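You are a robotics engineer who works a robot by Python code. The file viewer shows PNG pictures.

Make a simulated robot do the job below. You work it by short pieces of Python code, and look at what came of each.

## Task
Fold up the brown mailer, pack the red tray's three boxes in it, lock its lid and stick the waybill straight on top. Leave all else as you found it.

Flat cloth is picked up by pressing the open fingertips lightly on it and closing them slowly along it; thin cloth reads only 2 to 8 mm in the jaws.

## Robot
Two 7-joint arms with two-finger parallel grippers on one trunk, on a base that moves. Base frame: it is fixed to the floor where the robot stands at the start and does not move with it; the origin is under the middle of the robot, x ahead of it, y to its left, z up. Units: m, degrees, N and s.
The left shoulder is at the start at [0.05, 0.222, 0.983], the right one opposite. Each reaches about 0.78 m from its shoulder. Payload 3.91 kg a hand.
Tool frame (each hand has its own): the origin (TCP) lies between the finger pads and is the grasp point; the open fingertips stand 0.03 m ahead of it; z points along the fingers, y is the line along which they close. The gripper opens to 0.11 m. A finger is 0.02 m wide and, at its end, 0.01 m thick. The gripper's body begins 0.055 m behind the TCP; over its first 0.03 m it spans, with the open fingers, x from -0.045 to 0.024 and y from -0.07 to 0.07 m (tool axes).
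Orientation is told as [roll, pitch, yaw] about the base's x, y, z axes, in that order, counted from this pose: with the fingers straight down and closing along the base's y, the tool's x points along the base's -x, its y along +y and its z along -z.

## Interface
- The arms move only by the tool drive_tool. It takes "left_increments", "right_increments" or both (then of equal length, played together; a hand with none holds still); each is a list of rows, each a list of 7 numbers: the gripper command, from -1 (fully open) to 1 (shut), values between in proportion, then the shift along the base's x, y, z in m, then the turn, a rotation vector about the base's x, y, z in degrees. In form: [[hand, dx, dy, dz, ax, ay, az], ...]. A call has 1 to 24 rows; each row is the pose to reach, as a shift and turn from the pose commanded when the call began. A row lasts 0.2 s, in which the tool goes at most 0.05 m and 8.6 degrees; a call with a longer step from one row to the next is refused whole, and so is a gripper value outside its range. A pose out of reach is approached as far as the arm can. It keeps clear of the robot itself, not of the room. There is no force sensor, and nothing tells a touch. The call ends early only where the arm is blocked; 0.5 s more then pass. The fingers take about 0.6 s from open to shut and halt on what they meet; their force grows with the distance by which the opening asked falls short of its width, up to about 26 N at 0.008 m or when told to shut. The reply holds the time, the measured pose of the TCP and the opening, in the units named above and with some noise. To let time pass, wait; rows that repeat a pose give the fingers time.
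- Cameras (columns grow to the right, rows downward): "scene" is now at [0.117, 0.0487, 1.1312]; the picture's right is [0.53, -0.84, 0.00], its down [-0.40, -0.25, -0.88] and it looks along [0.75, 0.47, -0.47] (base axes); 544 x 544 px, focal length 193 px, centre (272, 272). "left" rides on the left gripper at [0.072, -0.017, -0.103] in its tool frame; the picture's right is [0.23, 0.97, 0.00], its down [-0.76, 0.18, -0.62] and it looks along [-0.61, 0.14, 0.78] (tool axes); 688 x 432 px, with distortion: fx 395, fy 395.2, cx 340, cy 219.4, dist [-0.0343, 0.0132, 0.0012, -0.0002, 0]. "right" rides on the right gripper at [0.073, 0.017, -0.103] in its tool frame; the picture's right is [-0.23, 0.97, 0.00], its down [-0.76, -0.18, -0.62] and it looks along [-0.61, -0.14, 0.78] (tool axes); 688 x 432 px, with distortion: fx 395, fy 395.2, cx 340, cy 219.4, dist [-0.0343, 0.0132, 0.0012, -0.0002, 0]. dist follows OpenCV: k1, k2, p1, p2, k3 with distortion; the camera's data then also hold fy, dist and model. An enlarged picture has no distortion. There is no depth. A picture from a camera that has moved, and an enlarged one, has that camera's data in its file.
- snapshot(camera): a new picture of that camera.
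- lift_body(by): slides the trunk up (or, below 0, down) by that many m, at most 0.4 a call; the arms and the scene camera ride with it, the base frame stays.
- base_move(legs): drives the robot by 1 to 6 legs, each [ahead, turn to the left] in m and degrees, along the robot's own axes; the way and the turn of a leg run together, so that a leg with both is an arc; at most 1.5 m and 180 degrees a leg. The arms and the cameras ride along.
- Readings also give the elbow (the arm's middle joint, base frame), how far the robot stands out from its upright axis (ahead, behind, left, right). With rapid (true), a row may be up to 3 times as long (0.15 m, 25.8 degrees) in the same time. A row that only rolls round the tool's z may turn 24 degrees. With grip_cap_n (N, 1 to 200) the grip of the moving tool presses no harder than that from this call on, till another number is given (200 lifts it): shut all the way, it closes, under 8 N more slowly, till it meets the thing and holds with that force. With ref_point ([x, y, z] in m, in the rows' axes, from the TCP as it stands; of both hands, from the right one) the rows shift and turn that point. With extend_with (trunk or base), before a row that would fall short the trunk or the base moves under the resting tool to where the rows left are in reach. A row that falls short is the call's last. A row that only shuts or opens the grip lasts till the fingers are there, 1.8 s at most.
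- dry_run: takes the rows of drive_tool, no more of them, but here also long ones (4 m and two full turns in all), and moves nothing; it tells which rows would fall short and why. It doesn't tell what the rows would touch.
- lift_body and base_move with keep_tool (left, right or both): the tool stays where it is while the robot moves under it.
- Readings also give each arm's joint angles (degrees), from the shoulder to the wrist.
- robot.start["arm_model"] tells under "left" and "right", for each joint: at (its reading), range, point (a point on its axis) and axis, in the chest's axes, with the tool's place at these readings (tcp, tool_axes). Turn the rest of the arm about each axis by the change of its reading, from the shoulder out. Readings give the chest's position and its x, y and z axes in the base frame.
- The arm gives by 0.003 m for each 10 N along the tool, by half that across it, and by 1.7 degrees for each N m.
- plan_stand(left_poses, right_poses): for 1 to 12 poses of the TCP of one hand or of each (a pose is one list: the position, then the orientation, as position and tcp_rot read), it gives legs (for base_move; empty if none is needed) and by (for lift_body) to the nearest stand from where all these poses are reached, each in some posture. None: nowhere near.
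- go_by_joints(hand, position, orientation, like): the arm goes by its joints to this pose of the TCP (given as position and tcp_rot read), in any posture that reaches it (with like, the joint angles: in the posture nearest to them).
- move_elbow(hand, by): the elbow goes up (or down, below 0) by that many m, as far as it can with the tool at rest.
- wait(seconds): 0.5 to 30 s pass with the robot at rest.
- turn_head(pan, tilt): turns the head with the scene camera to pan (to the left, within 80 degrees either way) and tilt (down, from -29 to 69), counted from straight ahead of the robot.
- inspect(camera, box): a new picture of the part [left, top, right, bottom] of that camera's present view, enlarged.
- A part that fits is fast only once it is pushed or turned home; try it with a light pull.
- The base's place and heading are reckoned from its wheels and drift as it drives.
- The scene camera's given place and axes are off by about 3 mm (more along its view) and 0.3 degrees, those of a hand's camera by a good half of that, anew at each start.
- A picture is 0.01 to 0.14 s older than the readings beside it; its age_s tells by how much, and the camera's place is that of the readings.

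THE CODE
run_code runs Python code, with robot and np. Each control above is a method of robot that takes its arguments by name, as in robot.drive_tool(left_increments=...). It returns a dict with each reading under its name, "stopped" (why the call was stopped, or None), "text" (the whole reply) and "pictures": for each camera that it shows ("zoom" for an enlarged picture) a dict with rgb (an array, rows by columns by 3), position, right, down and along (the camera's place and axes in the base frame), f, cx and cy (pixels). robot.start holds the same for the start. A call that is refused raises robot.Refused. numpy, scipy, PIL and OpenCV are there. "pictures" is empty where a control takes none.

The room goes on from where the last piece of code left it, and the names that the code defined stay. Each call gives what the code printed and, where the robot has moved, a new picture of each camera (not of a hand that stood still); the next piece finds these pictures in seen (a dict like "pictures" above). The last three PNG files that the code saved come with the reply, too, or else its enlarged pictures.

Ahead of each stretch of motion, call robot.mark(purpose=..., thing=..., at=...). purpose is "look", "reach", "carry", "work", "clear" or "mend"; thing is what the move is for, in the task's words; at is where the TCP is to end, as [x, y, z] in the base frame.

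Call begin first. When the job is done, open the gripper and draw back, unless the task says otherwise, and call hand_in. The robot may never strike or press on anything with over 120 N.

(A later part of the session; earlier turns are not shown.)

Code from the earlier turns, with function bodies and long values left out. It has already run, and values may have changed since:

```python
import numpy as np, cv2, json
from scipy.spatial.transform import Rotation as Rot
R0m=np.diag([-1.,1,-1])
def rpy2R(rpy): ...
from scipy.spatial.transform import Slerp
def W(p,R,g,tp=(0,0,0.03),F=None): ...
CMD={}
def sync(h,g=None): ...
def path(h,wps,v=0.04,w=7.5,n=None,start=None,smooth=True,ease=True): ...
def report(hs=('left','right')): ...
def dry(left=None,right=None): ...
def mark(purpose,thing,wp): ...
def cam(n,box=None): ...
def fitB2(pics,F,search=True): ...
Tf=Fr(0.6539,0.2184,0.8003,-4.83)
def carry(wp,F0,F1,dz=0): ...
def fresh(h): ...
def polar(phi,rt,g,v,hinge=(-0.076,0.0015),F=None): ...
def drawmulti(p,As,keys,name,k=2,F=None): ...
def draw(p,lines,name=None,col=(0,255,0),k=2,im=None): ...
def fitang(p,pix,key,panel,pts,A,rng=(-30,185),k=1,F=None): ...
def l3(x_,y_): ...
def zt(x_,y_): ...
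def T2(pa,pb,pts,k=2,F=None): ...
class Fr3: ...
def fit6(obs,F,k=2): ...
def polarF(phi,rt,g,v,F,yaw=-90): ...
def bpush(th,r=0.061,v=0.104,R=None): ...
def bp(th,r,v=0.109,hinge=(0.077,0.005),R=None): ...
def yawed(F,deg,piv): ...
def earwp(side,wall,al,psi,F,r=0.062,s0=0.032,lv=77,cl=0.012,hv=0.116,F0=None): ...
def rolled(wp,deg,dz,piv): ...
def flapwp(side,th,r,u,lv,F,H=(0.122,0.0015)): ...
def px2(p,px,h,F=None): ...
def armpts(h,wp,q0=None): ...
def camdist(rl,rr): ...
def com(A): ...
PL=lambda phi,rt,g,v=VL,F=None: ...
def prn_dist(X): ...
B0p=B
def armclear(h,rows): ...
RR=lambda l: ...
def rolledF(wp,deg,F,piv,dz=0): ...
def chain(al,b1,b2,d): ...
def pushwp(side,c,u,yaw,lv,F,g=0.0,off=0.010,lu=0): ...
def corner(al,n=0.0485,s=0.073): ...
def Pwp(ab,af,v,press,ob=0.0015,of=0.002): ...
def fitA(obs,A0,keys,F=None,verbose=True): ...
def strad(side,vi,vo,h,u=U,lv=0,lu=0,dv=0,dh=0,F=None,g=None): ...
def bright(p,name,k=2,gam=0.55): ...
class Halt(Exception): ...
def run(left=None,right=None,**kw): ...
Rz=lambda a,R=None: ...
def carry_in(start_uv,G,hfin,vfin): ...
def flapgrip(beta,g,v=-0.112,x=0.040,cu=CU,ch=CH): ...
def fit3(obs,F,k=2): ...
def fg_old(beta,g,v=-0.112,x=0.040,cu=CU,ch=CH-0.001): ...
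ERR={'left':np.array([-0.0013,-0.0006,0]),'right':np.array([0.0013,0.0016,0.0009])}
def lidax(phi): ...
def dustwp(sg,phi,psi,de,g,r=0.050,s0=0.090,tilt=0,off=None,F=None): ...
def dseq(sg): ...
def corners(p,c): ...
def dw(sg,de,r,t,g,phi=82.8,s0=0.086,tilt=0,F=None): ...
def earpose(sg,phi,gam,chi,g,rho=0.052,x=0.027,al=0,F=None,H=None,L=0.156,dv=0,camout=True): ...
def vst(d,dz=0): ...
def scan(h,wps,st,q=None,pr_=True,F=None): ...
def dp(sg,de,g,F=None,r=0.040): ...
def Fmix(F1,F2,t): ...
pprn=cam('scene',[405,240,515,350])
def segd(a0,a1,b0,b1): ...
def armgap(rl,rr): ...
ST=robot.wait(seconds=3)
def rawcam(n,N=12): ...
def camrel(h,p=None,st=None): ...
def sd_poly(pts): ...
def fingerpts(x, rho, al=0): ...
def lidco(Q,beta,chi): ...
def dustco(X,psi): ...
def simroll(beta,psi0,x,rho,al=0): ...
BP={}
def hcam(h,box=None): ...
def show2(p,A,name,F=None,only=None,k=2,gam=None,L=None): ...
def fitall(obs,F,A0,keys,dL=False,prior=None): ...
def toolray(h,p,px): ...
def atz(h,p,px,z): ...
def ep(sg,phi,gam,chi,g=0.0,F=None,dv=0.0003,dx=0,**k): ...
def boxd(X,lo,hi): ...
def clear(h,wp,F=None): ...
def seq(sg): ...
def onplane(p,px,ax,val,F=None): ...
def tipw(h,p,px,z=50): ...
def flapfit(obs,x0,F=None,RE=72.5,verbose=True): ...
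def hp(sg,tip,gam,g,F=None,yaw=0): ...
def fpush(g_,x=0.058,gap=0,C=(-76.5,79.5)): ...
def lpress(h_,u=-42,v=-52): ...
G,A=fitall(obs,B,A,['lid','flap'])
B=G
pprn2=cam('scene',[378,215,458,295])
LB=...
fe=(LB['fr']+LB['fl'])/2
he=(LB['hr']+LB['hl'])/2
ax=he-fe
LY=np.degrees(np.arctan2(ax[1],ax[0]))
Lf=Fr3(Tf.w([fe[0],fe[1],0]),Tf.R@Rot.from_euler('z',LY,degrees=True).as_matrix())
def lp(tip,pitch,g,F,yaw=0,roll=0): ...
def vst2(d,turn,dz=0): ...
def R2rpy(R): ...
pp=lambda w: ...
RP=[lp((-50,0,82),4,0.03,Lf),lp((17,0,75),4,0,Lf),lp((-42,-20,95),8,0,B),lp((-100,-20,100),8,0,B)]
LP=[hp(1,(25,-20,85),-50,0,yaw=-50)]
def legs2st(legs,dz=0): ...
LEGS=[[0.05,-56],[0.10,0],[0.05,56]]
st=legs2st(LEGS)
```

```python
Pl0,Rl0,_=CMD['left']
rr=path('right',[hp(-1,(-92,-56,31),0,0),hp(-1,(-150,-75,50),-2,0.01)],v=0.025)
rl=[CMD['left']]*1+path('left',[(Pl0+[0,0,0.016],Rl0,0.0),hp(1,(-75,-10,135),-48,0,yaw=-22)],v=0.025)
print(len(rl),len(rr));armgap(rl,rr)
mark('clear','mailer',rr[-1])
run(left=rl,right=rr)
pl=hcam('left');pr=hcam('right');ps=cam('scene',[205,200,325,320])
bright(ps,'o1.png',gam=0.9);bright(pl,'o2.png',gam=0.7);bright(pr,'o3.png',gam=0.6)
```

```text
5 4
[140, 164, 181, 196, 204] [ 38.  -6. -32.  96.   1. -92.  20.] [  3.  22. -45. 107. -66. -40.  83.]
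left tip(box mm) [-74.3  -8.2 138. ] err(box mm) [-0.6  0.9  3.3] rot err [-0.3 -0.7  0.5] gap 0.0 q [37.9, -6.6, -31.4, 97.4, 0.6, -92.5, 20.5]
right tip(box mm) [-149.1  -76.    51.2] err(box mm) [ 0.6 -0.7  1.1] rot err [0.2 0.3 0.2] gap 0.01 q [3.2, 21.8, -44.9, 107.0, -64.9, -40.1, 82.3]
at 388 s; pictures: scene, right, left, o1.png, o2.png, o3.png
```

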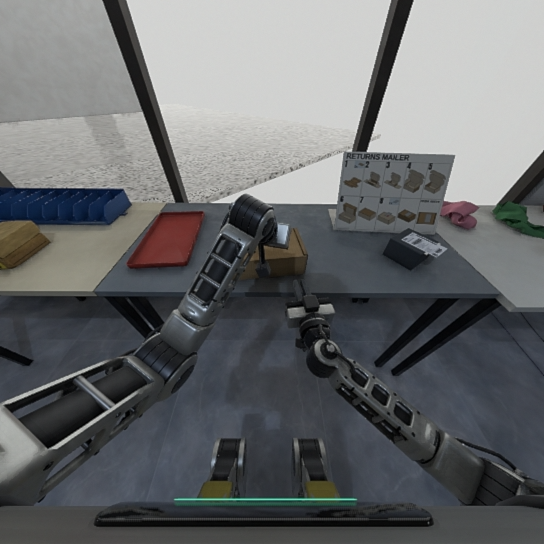

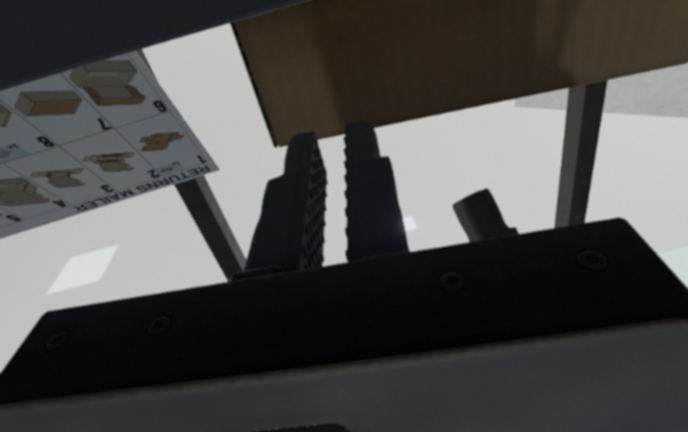

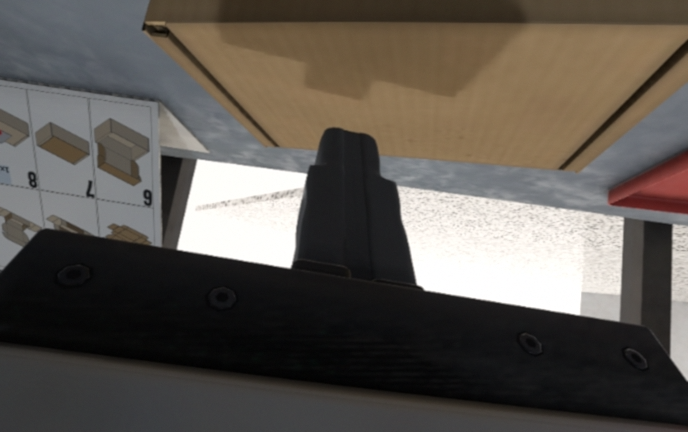

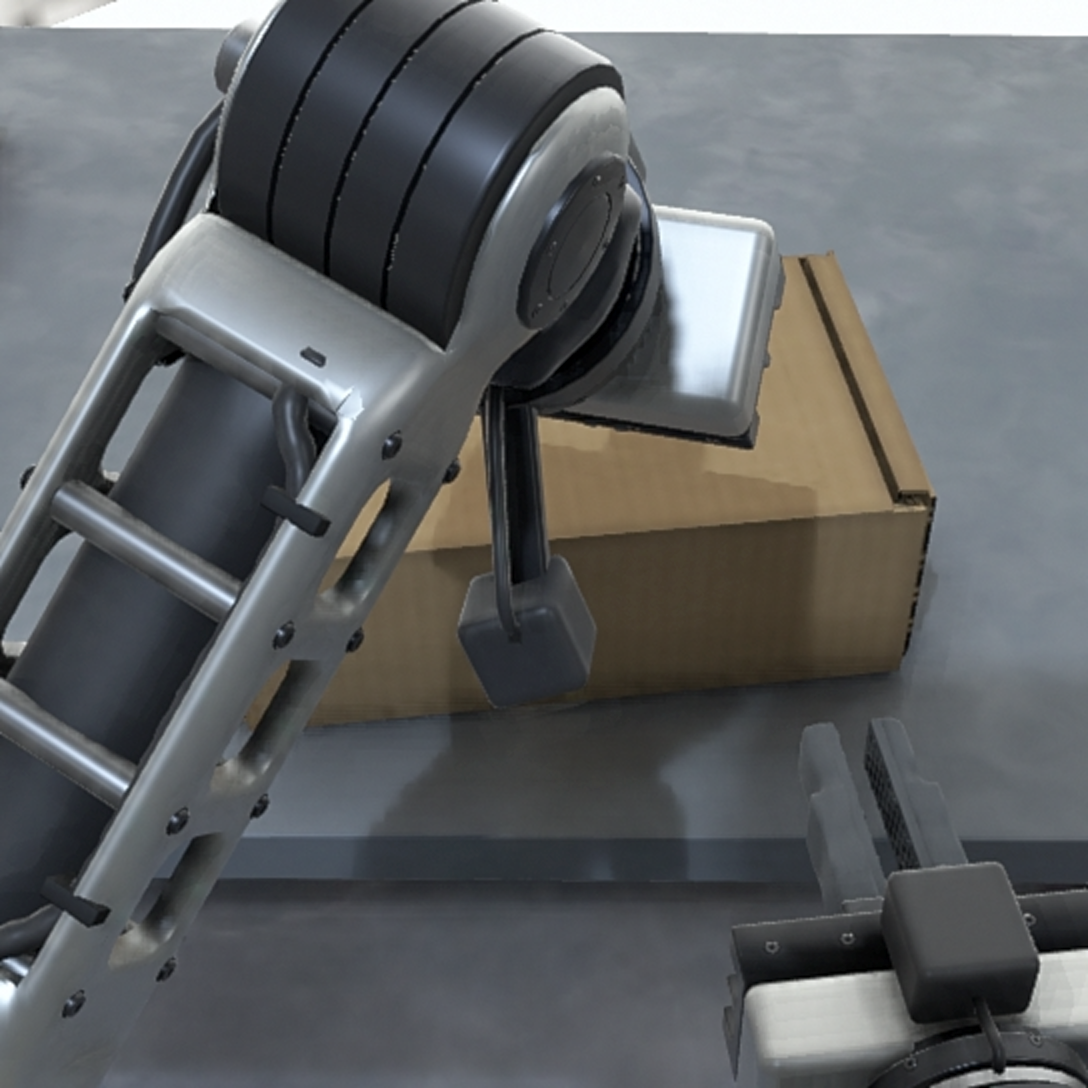

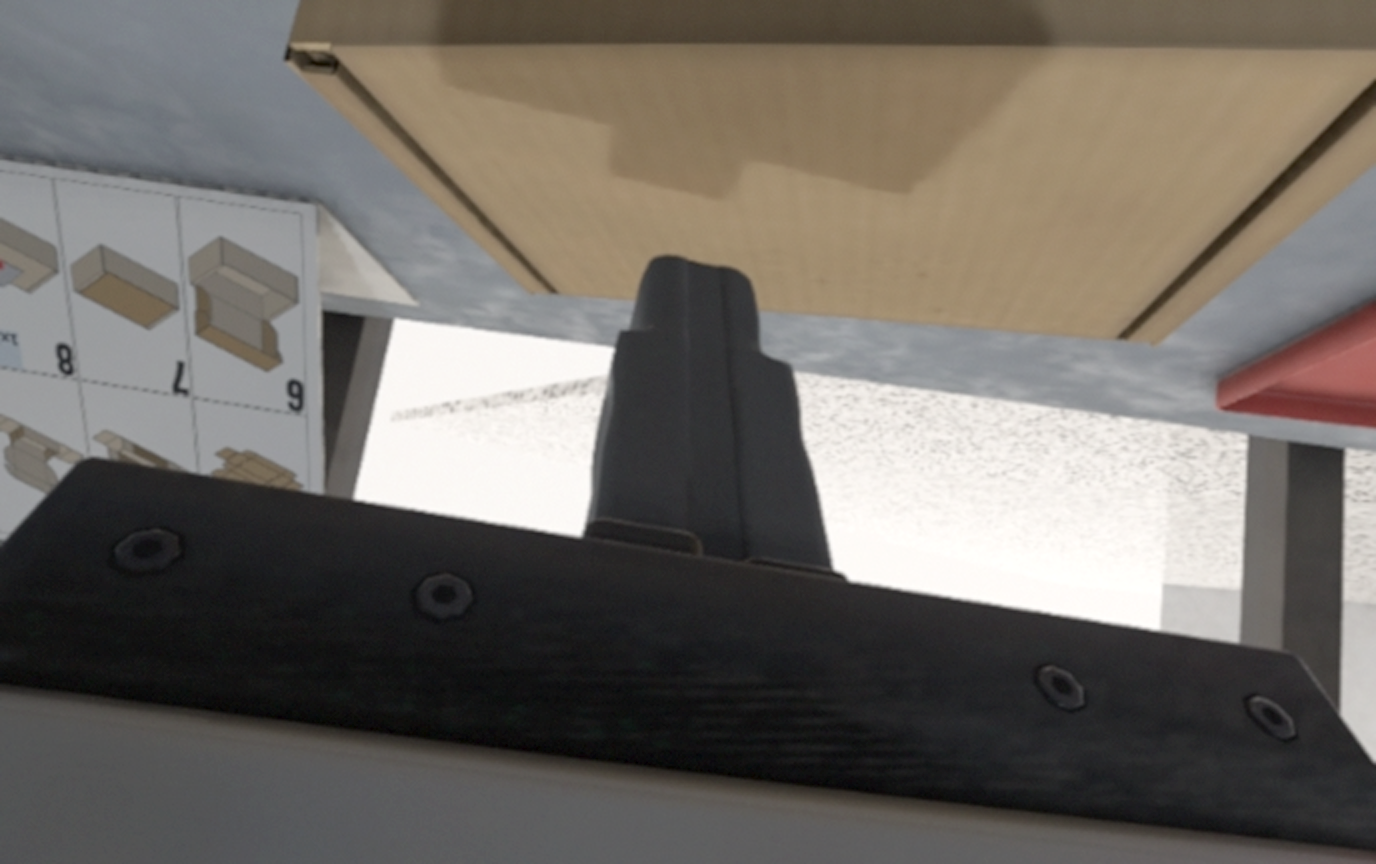

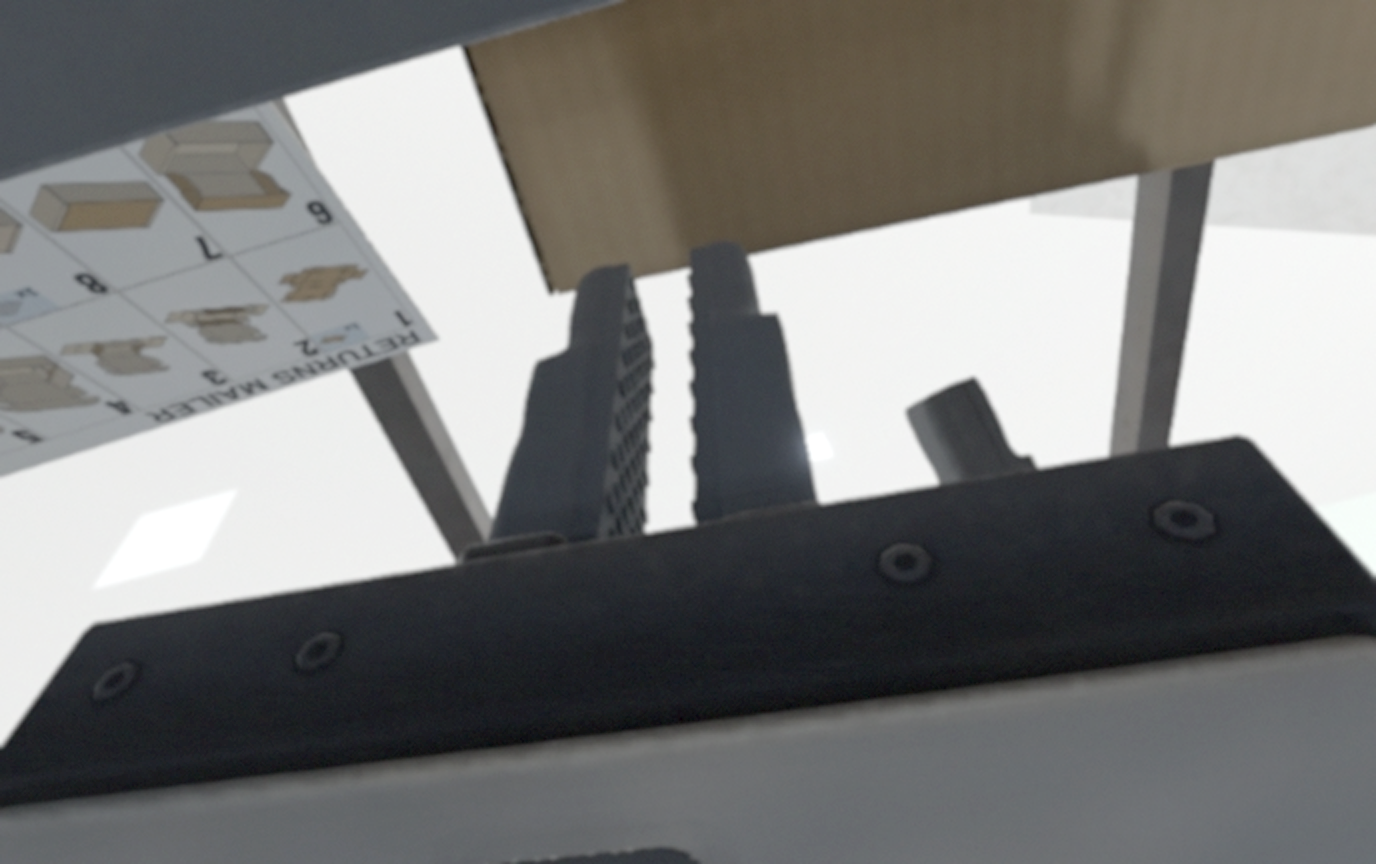

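```python
ERR['right']=np.array([0.0003,0.0,0.0005]);ERR['left']=np.array([-0.001,0,0.0015])
st=legs2st(LEGS);sh=np.array(st['chest position'])-np.array(ST['chest position']);print(sh)
w=lp((-75,0,92),3,0.030,Lf);wr=(w[0]-sh,w[1],w[2])
w=hp(1,(10,95,160),-50,0,yaw=-55);wl=(w[0]-sh,w[1],w[2])
mid=(0.55*CMD['right'][0]+0.45*wr[0]+Tf.R@np.array([-0.02,0,0.015]),Slerp([0,1],Rot.from_matrix([CMD['right'][1],wr[1]]))(0.45).as_matrix(),0.02)
rr=path('right',[mid,wr],v=0.042,w=8);rl=path('left',[wl],n=len(rr)-3)
print(len(rr),len(rl),[min(clear('right',r_)) for r_ in rr]);print([(Tf.l(r_[0]+r_[1][:,2]*0.03)*1000).round(0).astype(int).tolist() for r_ in rr])
r_=dry(left=rl,right=rr);assert 'every row is in reach' in r_['text']
mark('reach','waybill',lp((17,0,75),4,0,Lf))
run(left=rl,right=rr)
print(Tf.l(np.array(ST['right_elbow']))*1000,Tf.l(np.array(ST['left_elbow']))*1000,ST['stands out'])
ps=cam('scene',[205,200,325,320]);bright(ps,'o1.png',gam=0.9)
```

```text
[ 0.1301 -0.1388 -0.    ]
12 9 [99, 114, 129, 140, 146, 146, 146, 146, 147, 147, 149, 150]
[[-193, -97, 60], [-206, -129, 68], [-218, -161, 76], [-228, -193, 82], [-237, -225, 86], [-245, -256, 88], [-252, -288, 90], [-258, -320, 91], [-264, -352, 92], [-268, -384, 92], [-272, -416, 92], [-274, -448, 92]]
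every row is in reach
left tip(box mm) [-112.3  240.   162.6] err(box mm) [-1.  -0.3  3.8] rot err [-0.7 -0.5  0.6] gap 0.0 q [28.3, 32.9, 0.7, 111.3, 62.6, -98.8, -21.6]
right tip(box mm) [-296.9 -441.4   90.9] err(box mm) [-1.   1.  -0.6] rot err [-0.1  0.  -0.6] gap 0.03 q [-20.5, 92.1, -36.4, 80.9, -133.7, -67.5, 119.8]
[-605.8878 -505.5106  336.9   ] [-491.0117  398.6727  130.4   ] [0.507, 0.293, 0.45, 0.649]
at 391 s; pictures: scene, right, left, o1.png
```

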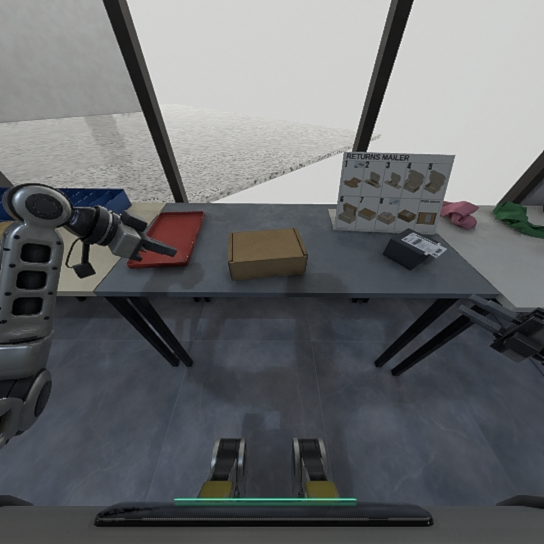

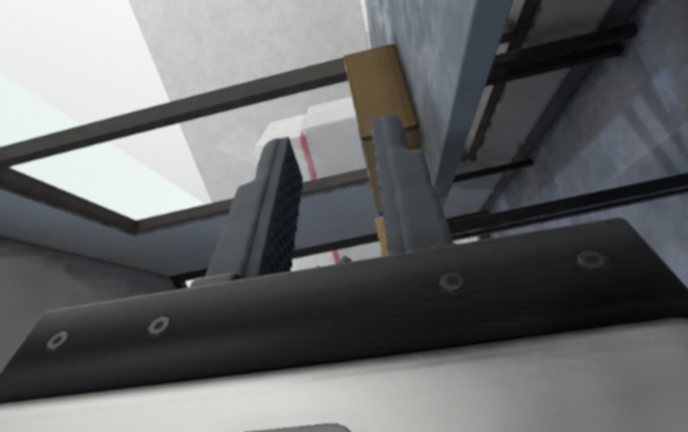

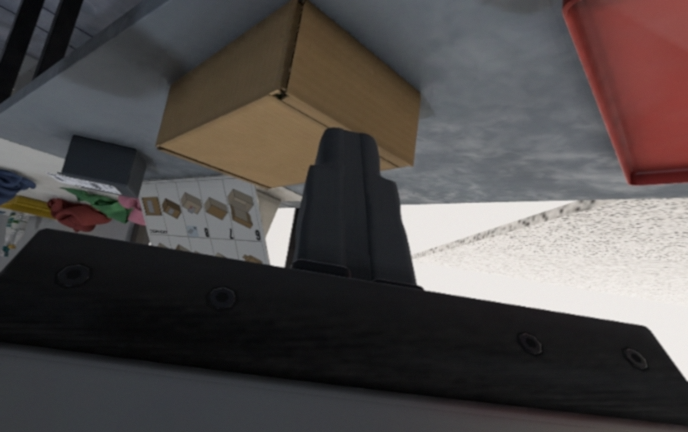

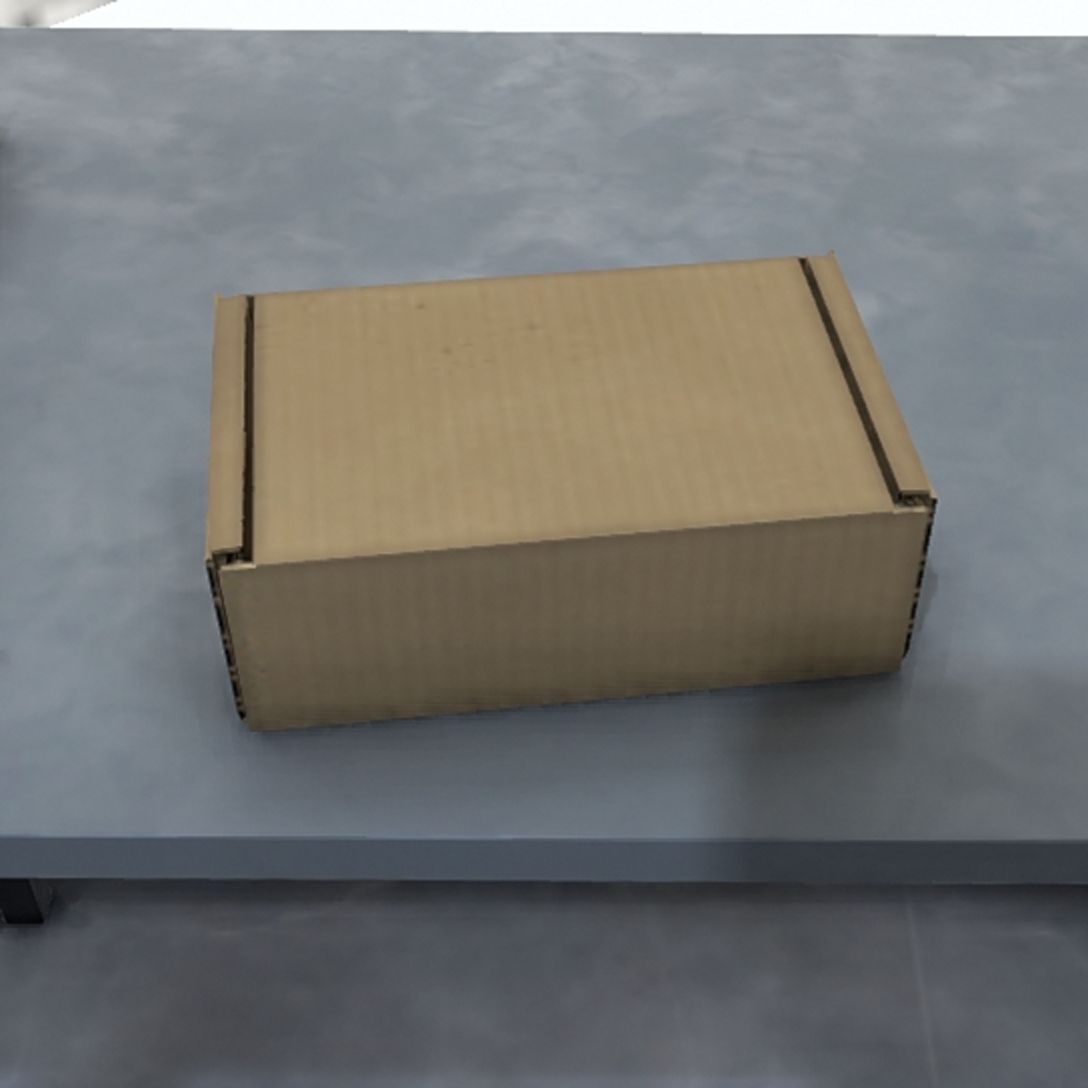

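```python
ps_old=ps
obs=[(ps,None,(77,121.3,81),(218,295),1),(ps,None,(77,-121.3,81),(832,251),1),(ps,None,(-77,121.3,81),(209,561),1),(ps,None,(-77,-121.3,81),(934,498),1),
(ps,'flap',(387,-118.5,0),(900,671),1),(ps,'flap',(387,118.5,0),(248,730),1),(ps,'flap',(310,-118.5,0),(927,511),.7),(ps,'flap',(310,118.5,0),(220,571),.7)]
B,A=fitall(obs,B,A,['lid','flap'])
mark('reach','waybill',lp((17,0,75),4,0,Lf))
ST=robot.base_move(legs=LEGS);print(ST['text'])
for h in('left','right'): sync(h)
print((Tf.l(np.array(ST['chest position']))*1000).round(0))
pS=cam('scene');pr=hcam('right');pl=hcam('left')
for h in BP: print(h,(Lf.l(BP[h][0]+BP[h][1]@[0,0,0.03])*1000).round(1))
bright(pr,'o2.png',gam=0.7)
```

```text
None (77, 121.3, 81) [-0.1 -0.2]
    None (77, -121.3, 81) [-0.   0.5]
    None (-77, 121.3, 81) [-0.3 -0.4]
    None (-77, -121.3, 81) [0.1 0.2]
    flap (387, -118.5, 0) [-0.2 -0.3]
    flap (387, 118.5, 0) [0.8 0.4]
    flap (310, -118.5, 0) [ 0.3 -0.2]
    flap (310, 118.5, 0) [-0.7 -0.1]
shift [4.95 0.52 0.22] {'lid': 91.3, 'flap': 89.6} dL 0
time: 397.4
left_position: [0.6077, 0.3632, 0.9849]
left_tcp_rot: [0.0, -40.7, -51.1]
left_finger_gap: 0.0
left_joint angles: [28.2, 33.0, 0.7, 111.2, 62.6, -98.6, -21.7]
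left_elbow: [0.3236, 0.517, 0.9339]
right_position: [0.4496, -0.3583, 0.8932]
right_tcp_rot: [-86.9, 0.1, 121.7]
right_finger_gap: 0.03
right_joint angles: [-20.2, 91.6, -36.0, 80.4, -134.8, -67.5, 120.5]
right_elbow: [0.1386, -0.3725, 1.1339]
trunk travel left (down, up): [-0.386, 0.097]
robot x, y, heading: [0.1152, 0.1488, -4.2]
stands out: [0.507, 0.293, 0.45, 0.651]
chest position: [0.1126, 0.1492, 1.1426]
chest axes: [[0.9973, -0.0729, 0.0], [0.0729, 0.9973, 0.0001], [0.0, -0.0001, 1.0]]
head pan, tilt: [0.0, 45.1]
[-534. -115.  342.]
left [412.1 513.8 160.8]
right [-72.1   0.4  91.3]
at 397 s; pictures: scene, right, left, o2.png
```

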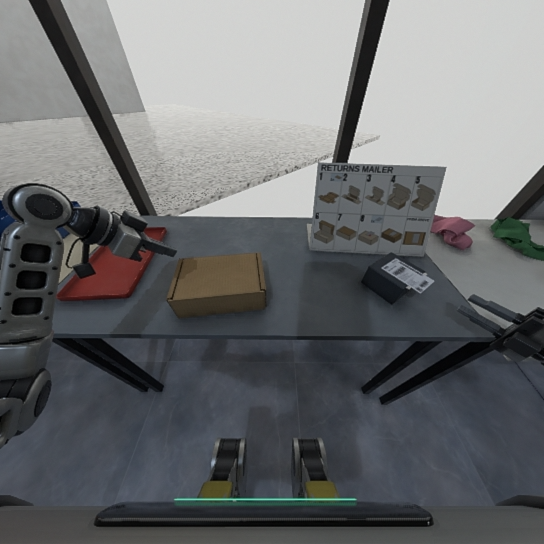

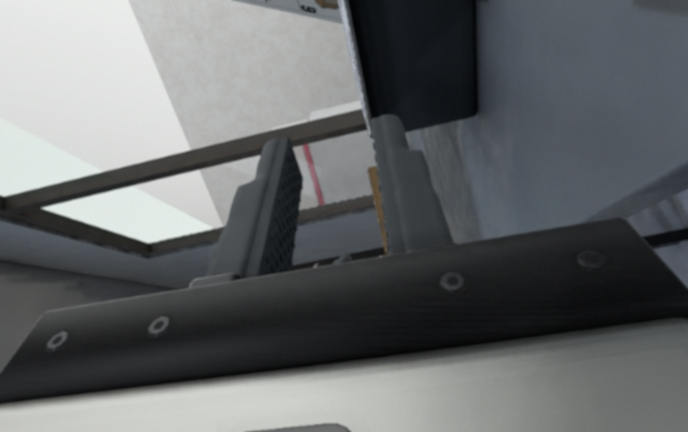

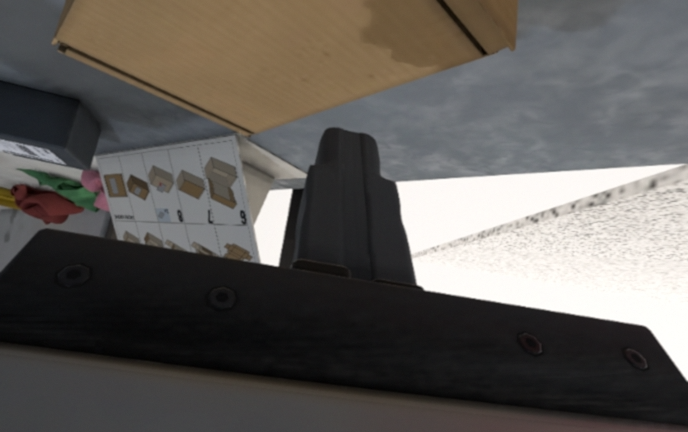

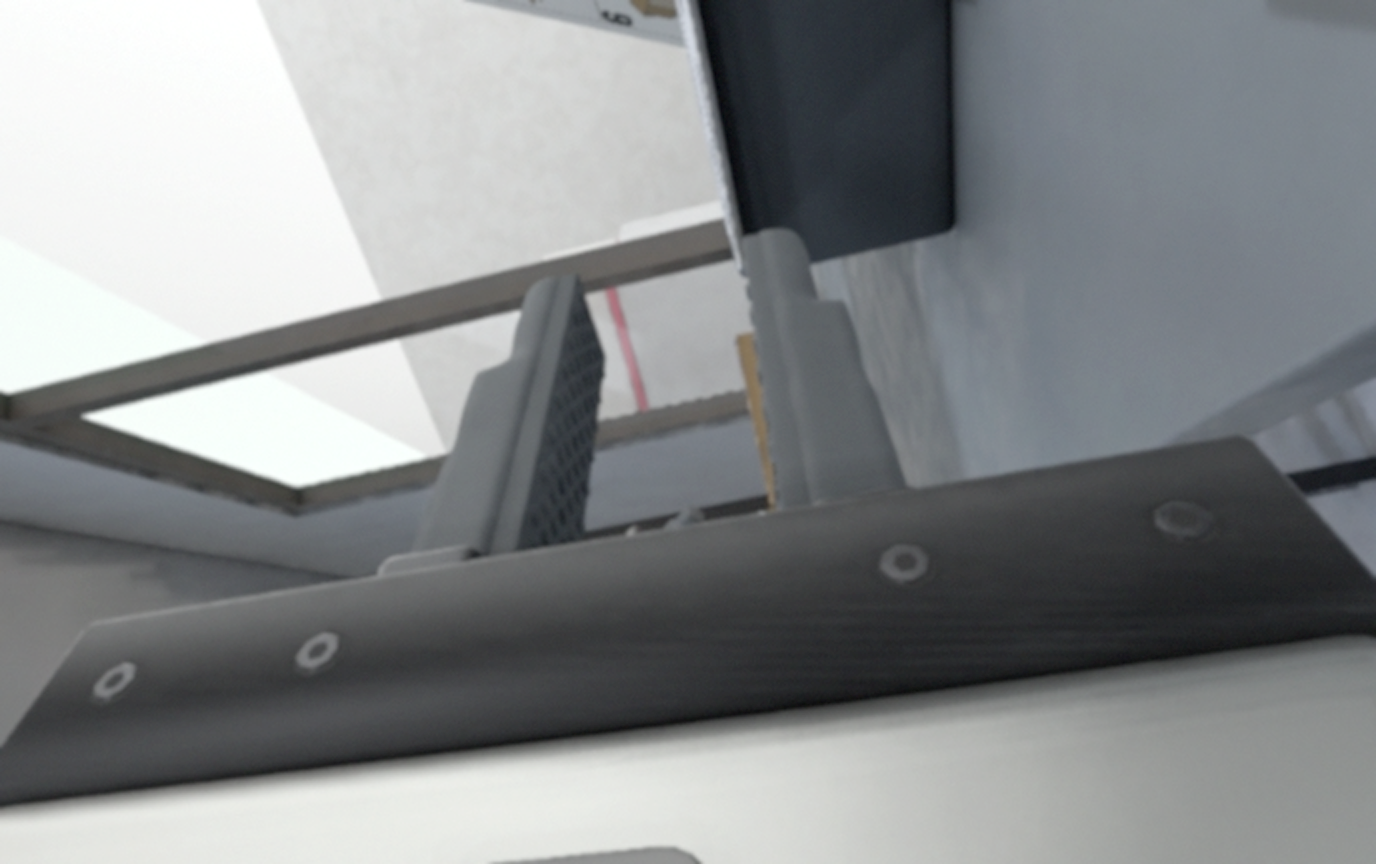

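```python
pL=cam('scene',[357,237,442,322]);bright(pL,'o1.png',gam=0.9)
pB=cam('scene',[160,225,280,345]);bright(pB,'o2.png',gam=0.9)
zr=hcam('right',[300,0,500,140]);bright(zr,'o3.png',gam=0.6)
```

```text
at 397 s; pictures: o1.png, o2.png, o3.png
```

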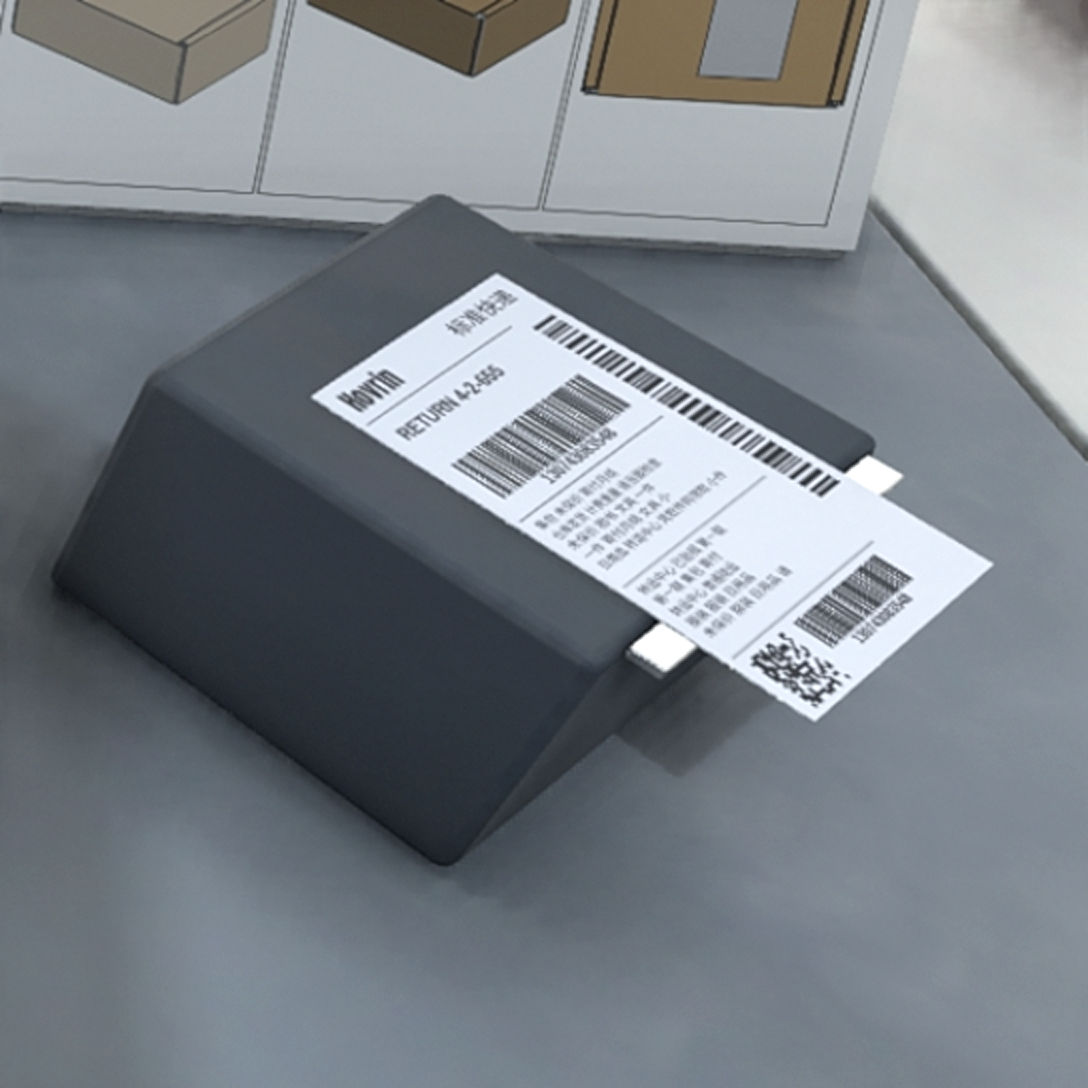

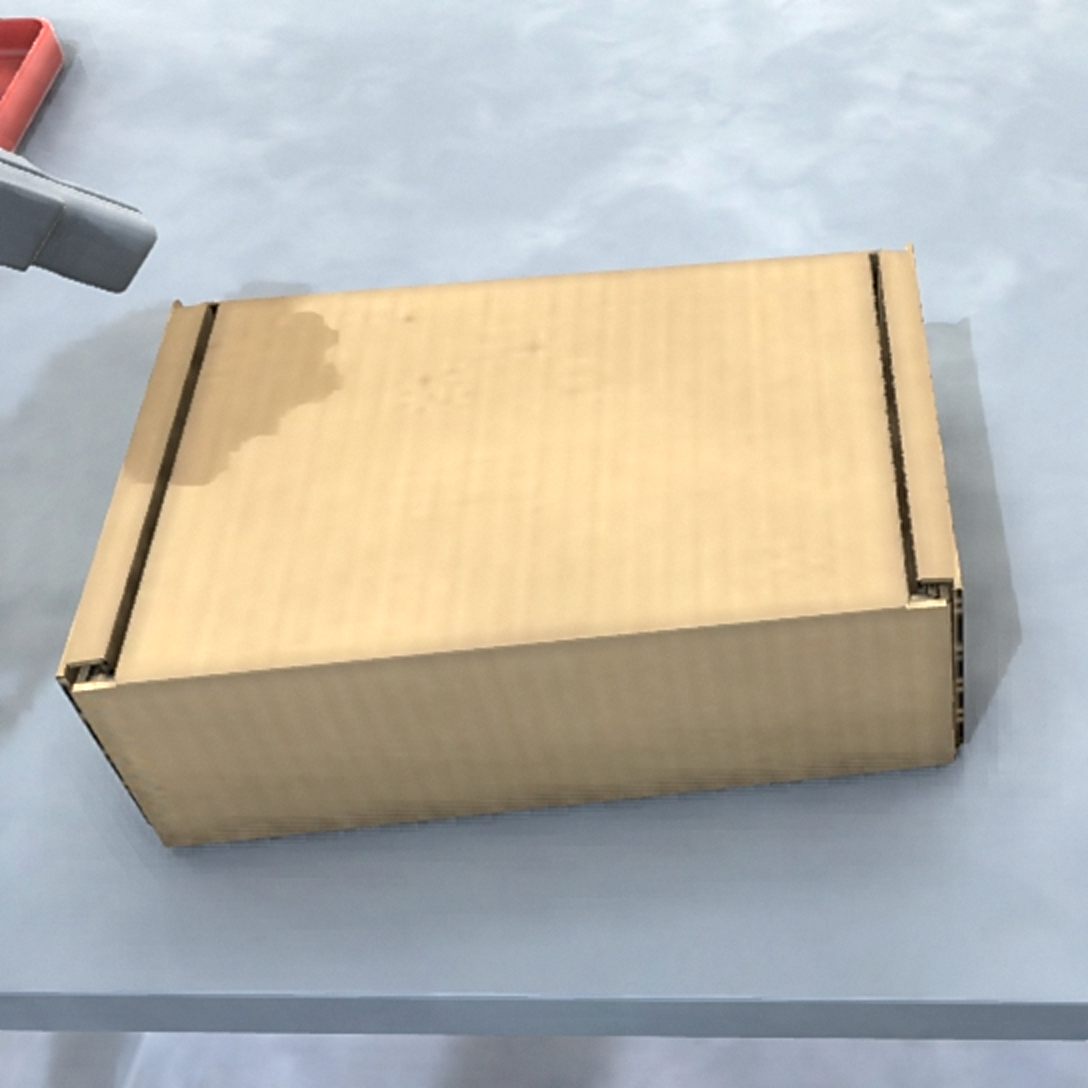

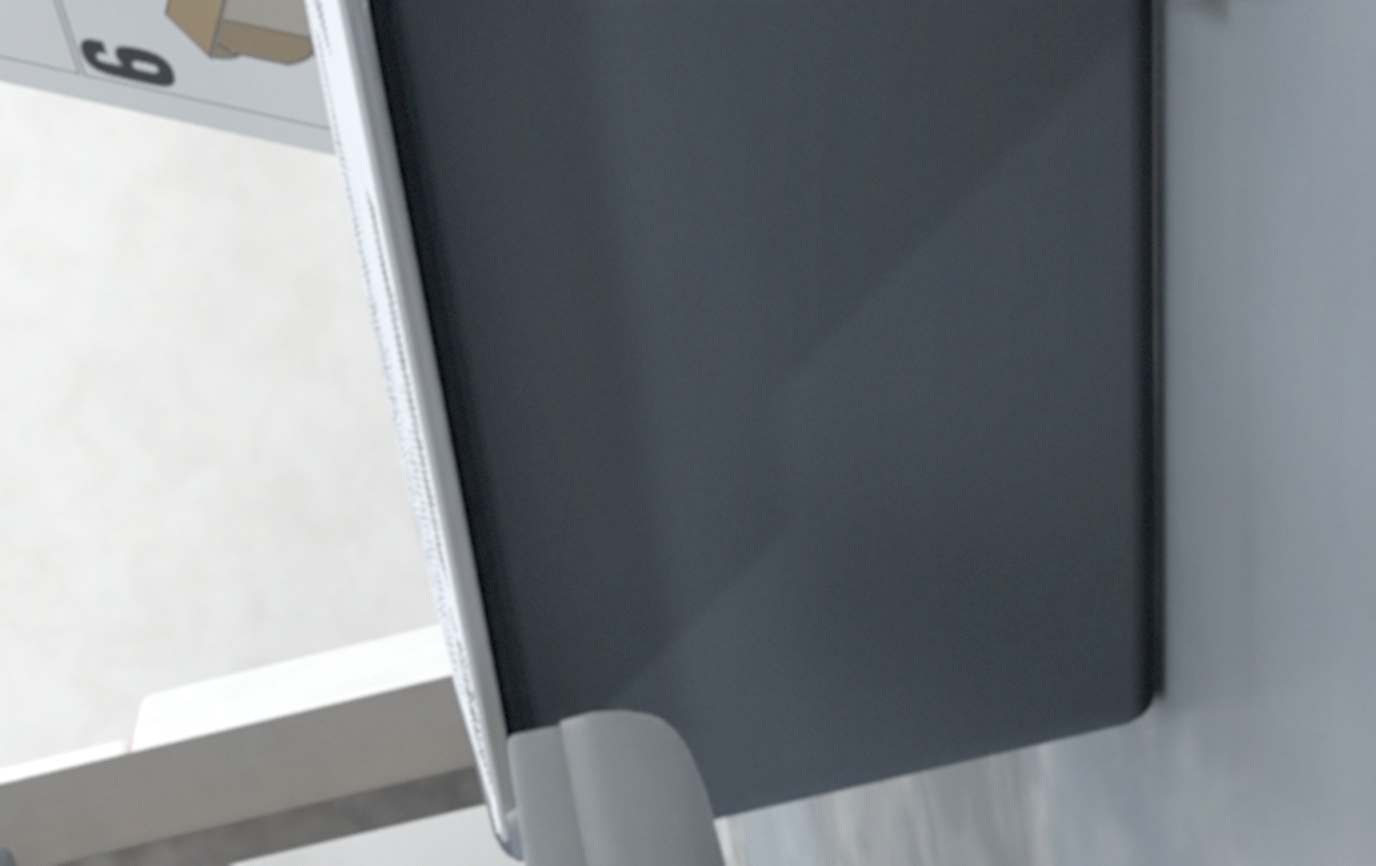

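```python
print([onplane(zr,a,0,0,Lf) for a in((352,0),(420,400),(478,730))],[onplane(zr,a,0,24,Lf) for a in((372,0),(505,735))],onplane(zr,(1162,690),0,36,Lf))
LQ=[(113,38,75),(113,-38,75),(0,-38,74.8),(0,38,74.8)]
px=[(311,397),(498,273),(993,565),(815,721)]
Lf0=Lf
Lf=fit3([(pL,q,a) for q,a in zip(LQ,px)],Lf0);_=fit6([(pL,q,a) for q,a in zip(LQ,px)]+[(pL,(24.5,49,74),(664,668)),(pL,(24.5,-50,74),(903,477))],Lf0)
print([px2(pL,a,0.075,Lf).round(1).tolist() for a in px+[(664,668),(903,477)]])
obs=[(pB,None,(77,121.3,81),(177,302),1),(pB,None,(77,-121.3,81),(911,247),1),(pB,None,(-77,121.3,81),(59,679),1),(pB,None,(-77,-121.3,81),(959,589),1),
(pB,'flap',(387,-118.5,0),(953,762),1),(pB,'flap',(387,118.5,0),(167,847),1),(pB,'flap',(310,-118.5,0),(946,603),.7),(pB,'flap',(310,118.5,0),(74,690),.7)]
Bb=B;B,A=fitall(obs,B,A,['lid','flap'])
print('lid corners',[px2(pB,a,0.080).round(1).tolist() for a in((219,302),(871,252),(907,606),(115,686))])
print('left cam',[px2(pl,a,0.081).round(1).tolist() for a in((107,84),(488,271),(1026,97))])
print((Lf.l(BP['right'][0]+BP['right'][1]@[0,0,0.03])*1000).round(1),((BP['right'][0]-CMD['right'][0])@Tf.R*1000).round(1),((BP['left'][0]-CMD['left'][0])@Tf.R*1000).round(1))
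```

```text
[array([  0. , -38.5,  74.8]), array([ 0. , -8.3, 75.7]), array([ 0. , 21.7, 76.4])] [array([ 24. , -34.2,  72.3]), array([24. , 33.9, 73.1])] [36.  52.3  2.2]
[-0.   0.3  0.1  0.5  0.4 -0.5 -0.4 -0.1]
origin [1.9 0.8 0. ] yaw -1.08
[ 0.1 -0.3  0.1  0.2  0.4 -0.1 -0.1 -0.   0.   0.3 -0.4 -0.1]
origin [2.  3.  1.1] ypr [-1.1 -0.2  0.4]
[[113.2, 37.6, 75.0], [113.4, -38.5, 75.0], [-0.1, -36.9, 75.0], [-0.3, 38.1, 75.0], [24.4, 49.7, 75.0], [23.9, -48.2, 75.0]]
    None (77, 121.3, 81) [-0.2  0.1]
    None (77, -121.3, 81) [-0.3 -0.5]
    None (-77, 121.3, 81) [ 0.1 -0.6]
    None (-77, -121.3, 81) [-0.1  0.3]
    flap (387, -118.5, 0) [0.6 0.1]
    flap (387, 118.5, 0) [-0.1 -0.2]
    flap (310, -118.5, 0) [1.2 0.6]
    flap (310, 118.5, 0) [-1.   0.3]
shift [1.26 0.26 0.08] {'lid': 91.3, 'flap': 89.3} dL 0
lid corners [[76.7, 108.0, 80.0], [76.4, -107.8, 80.0], [-80.2, -106.4, 80.0], [-81.1, 106.4, 80.0]]
left cam [[-78.4, -106.3, 81.0], [73.3, -118.3, 81.0], [77.5, 123.8, 81.0]]
[-74.   -1.7  91.3] [1.1 0.3 0. ] [-0.1  0.6 -1. ]
at 397 s; pictures: none, as the robot has not moved
```

```python
ERR['right']=np.array([0.0011,0.0005,0.0004])
w1=lp((-22,0,78),1.5,0.028,Lf);w2=lp((17,0,75.5),1,0.020,Lf)
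rr=path('right',[w1,w2],v=[0.026,0.018])
print(len(rr),[min(clear('right',r_)) for r_ in rr])
r_=dry(right=rr+[lp((0,0,125),3,0,Lf),lp((-100,-300,150),4,0,B,yaw=12),lp((-42,-20,115),8,0,B),lp((-42,-20,95),9,0,B),lp((-110,-20,100),8,0,B)])
mark('reach','waybill',w2)
run(right=rr)
pr=hcam('right');print((Lf.l(BP['right'][0]+BP['right'][1]@[0,0,0.03])*1000).round(1))
pL=cam('scene',[357,237,452,332]);bright(pL,'o1.png',gam=0.9);zr=hcam('right',[240,40,440,200]);bright(zr,'o2.png',gam=0.6)
```

```text
5 [26, 19, 17, 15, 15]
every row is in reach
left tip(box mm) [  3.4  95.4 161.9] err(box mm) [0.  0.2 0. ] rot err [0. 0. 0.] gap 0.0 q [28.4, 33.0, 0.7, 111.2, 62.7, -98.8, -21.5]
right tip(box mm) [-100.1 -541.8   75. ] err(box mm) [ 1.  1. -0.] rot err [0.1 0.3 0.2] gap 0.0199 q [-0.4, 75.5, -35.6, 79.8, -152.7, -49.5, 129.2]
[17.6  1.3 74.8]
at 399 s; pictures: scene, right, o1.png, o2.png
```

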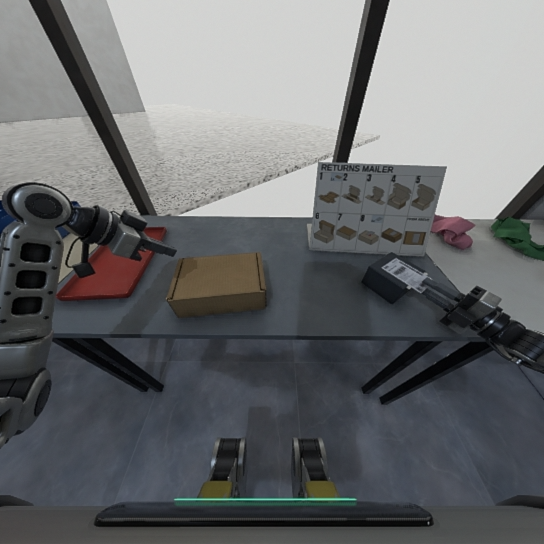

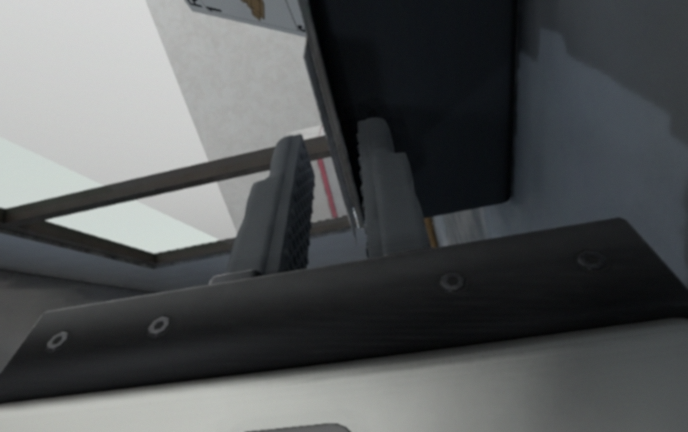

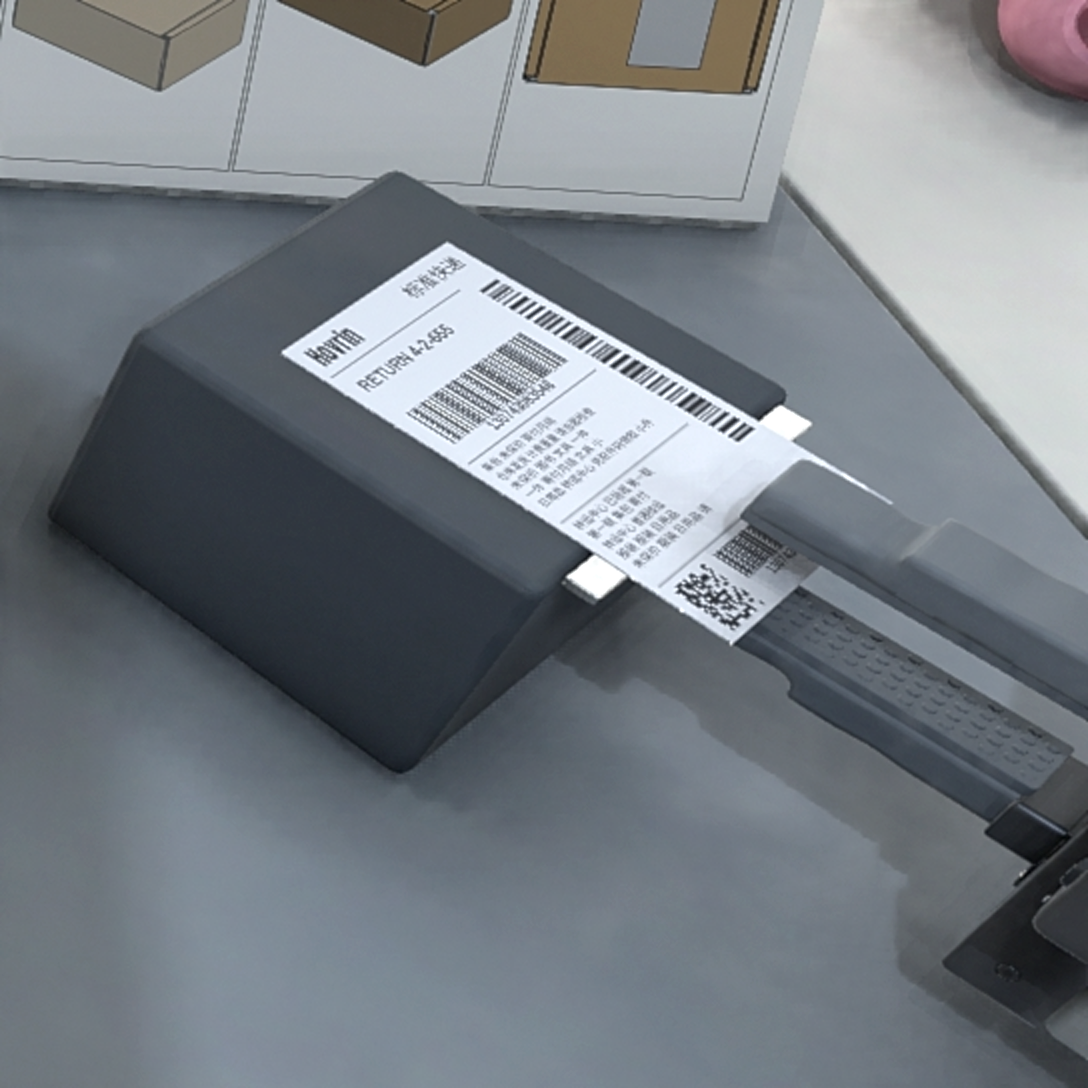

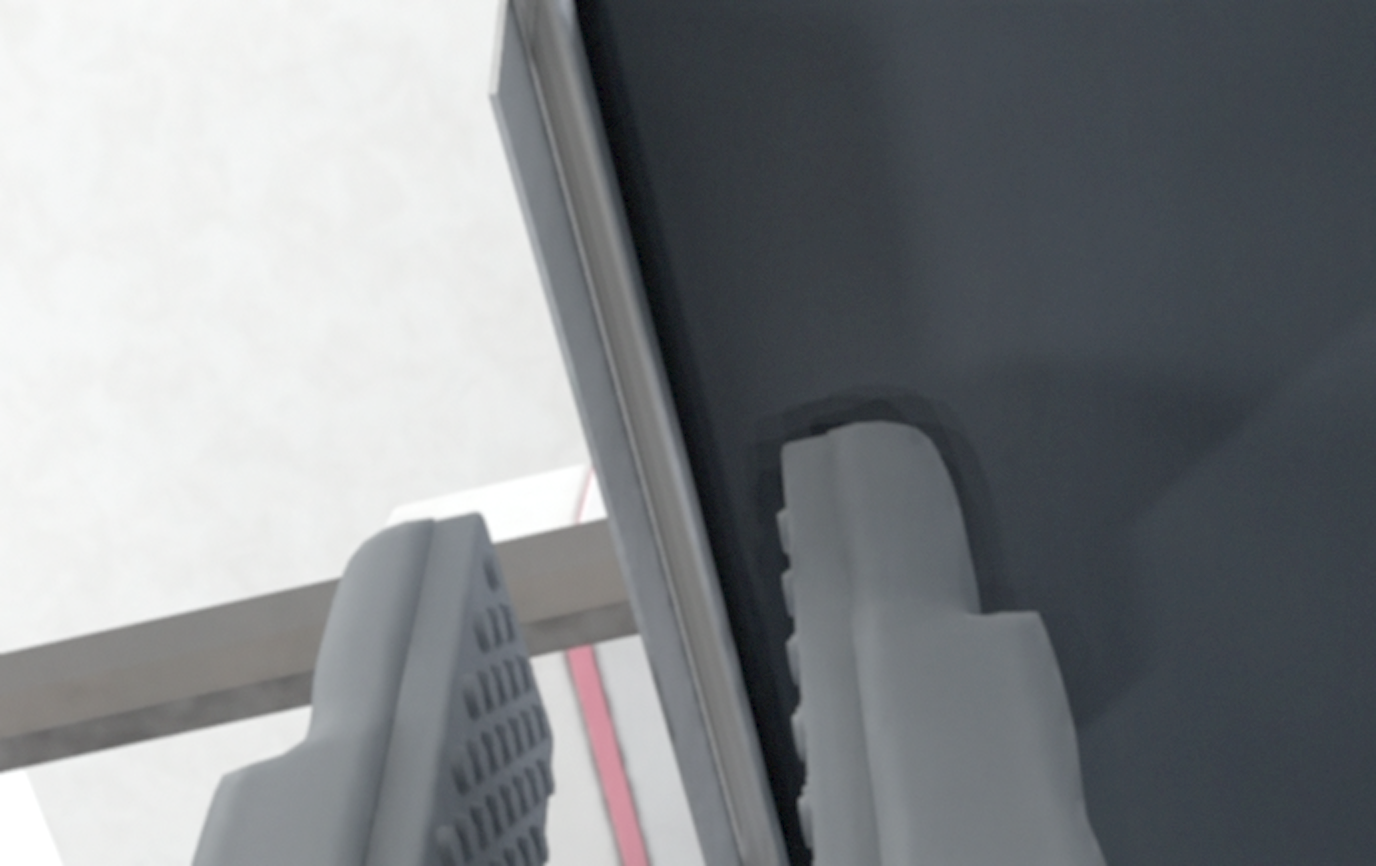

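```python
ps=cam('scene',[357,237,452,332]);bright(ps,'o1.png',k=2,gam=0.8)
pr=hcam('right');bright(pr,'o2.png',k=2,gam=0.8)
p0=cam('scene');bright(p0,'o3.png',k=2,gam=0.8)
report()
```

```text
left tip(box mm) [  3.4  95.4 161.9] err(box mm) [0.  0.2 0. ] rot err [0. 0. 0.] gap 0.0 q [28.4, 33.0, 0.7, 111.2, 62.7, -98.8, -21.5]
right tip(box mm) [-100.1 -541.8   75. ] err(box mm) [ 1.  1. -0.] rot err [0.1 0.3 0.2] gap 0.0199 q [-0.4, 75.5, -35.6, 79.8, -152.7, -49.5, 129.2]
at 399 s; pictures: o1.png, o2.png, o3.png
```

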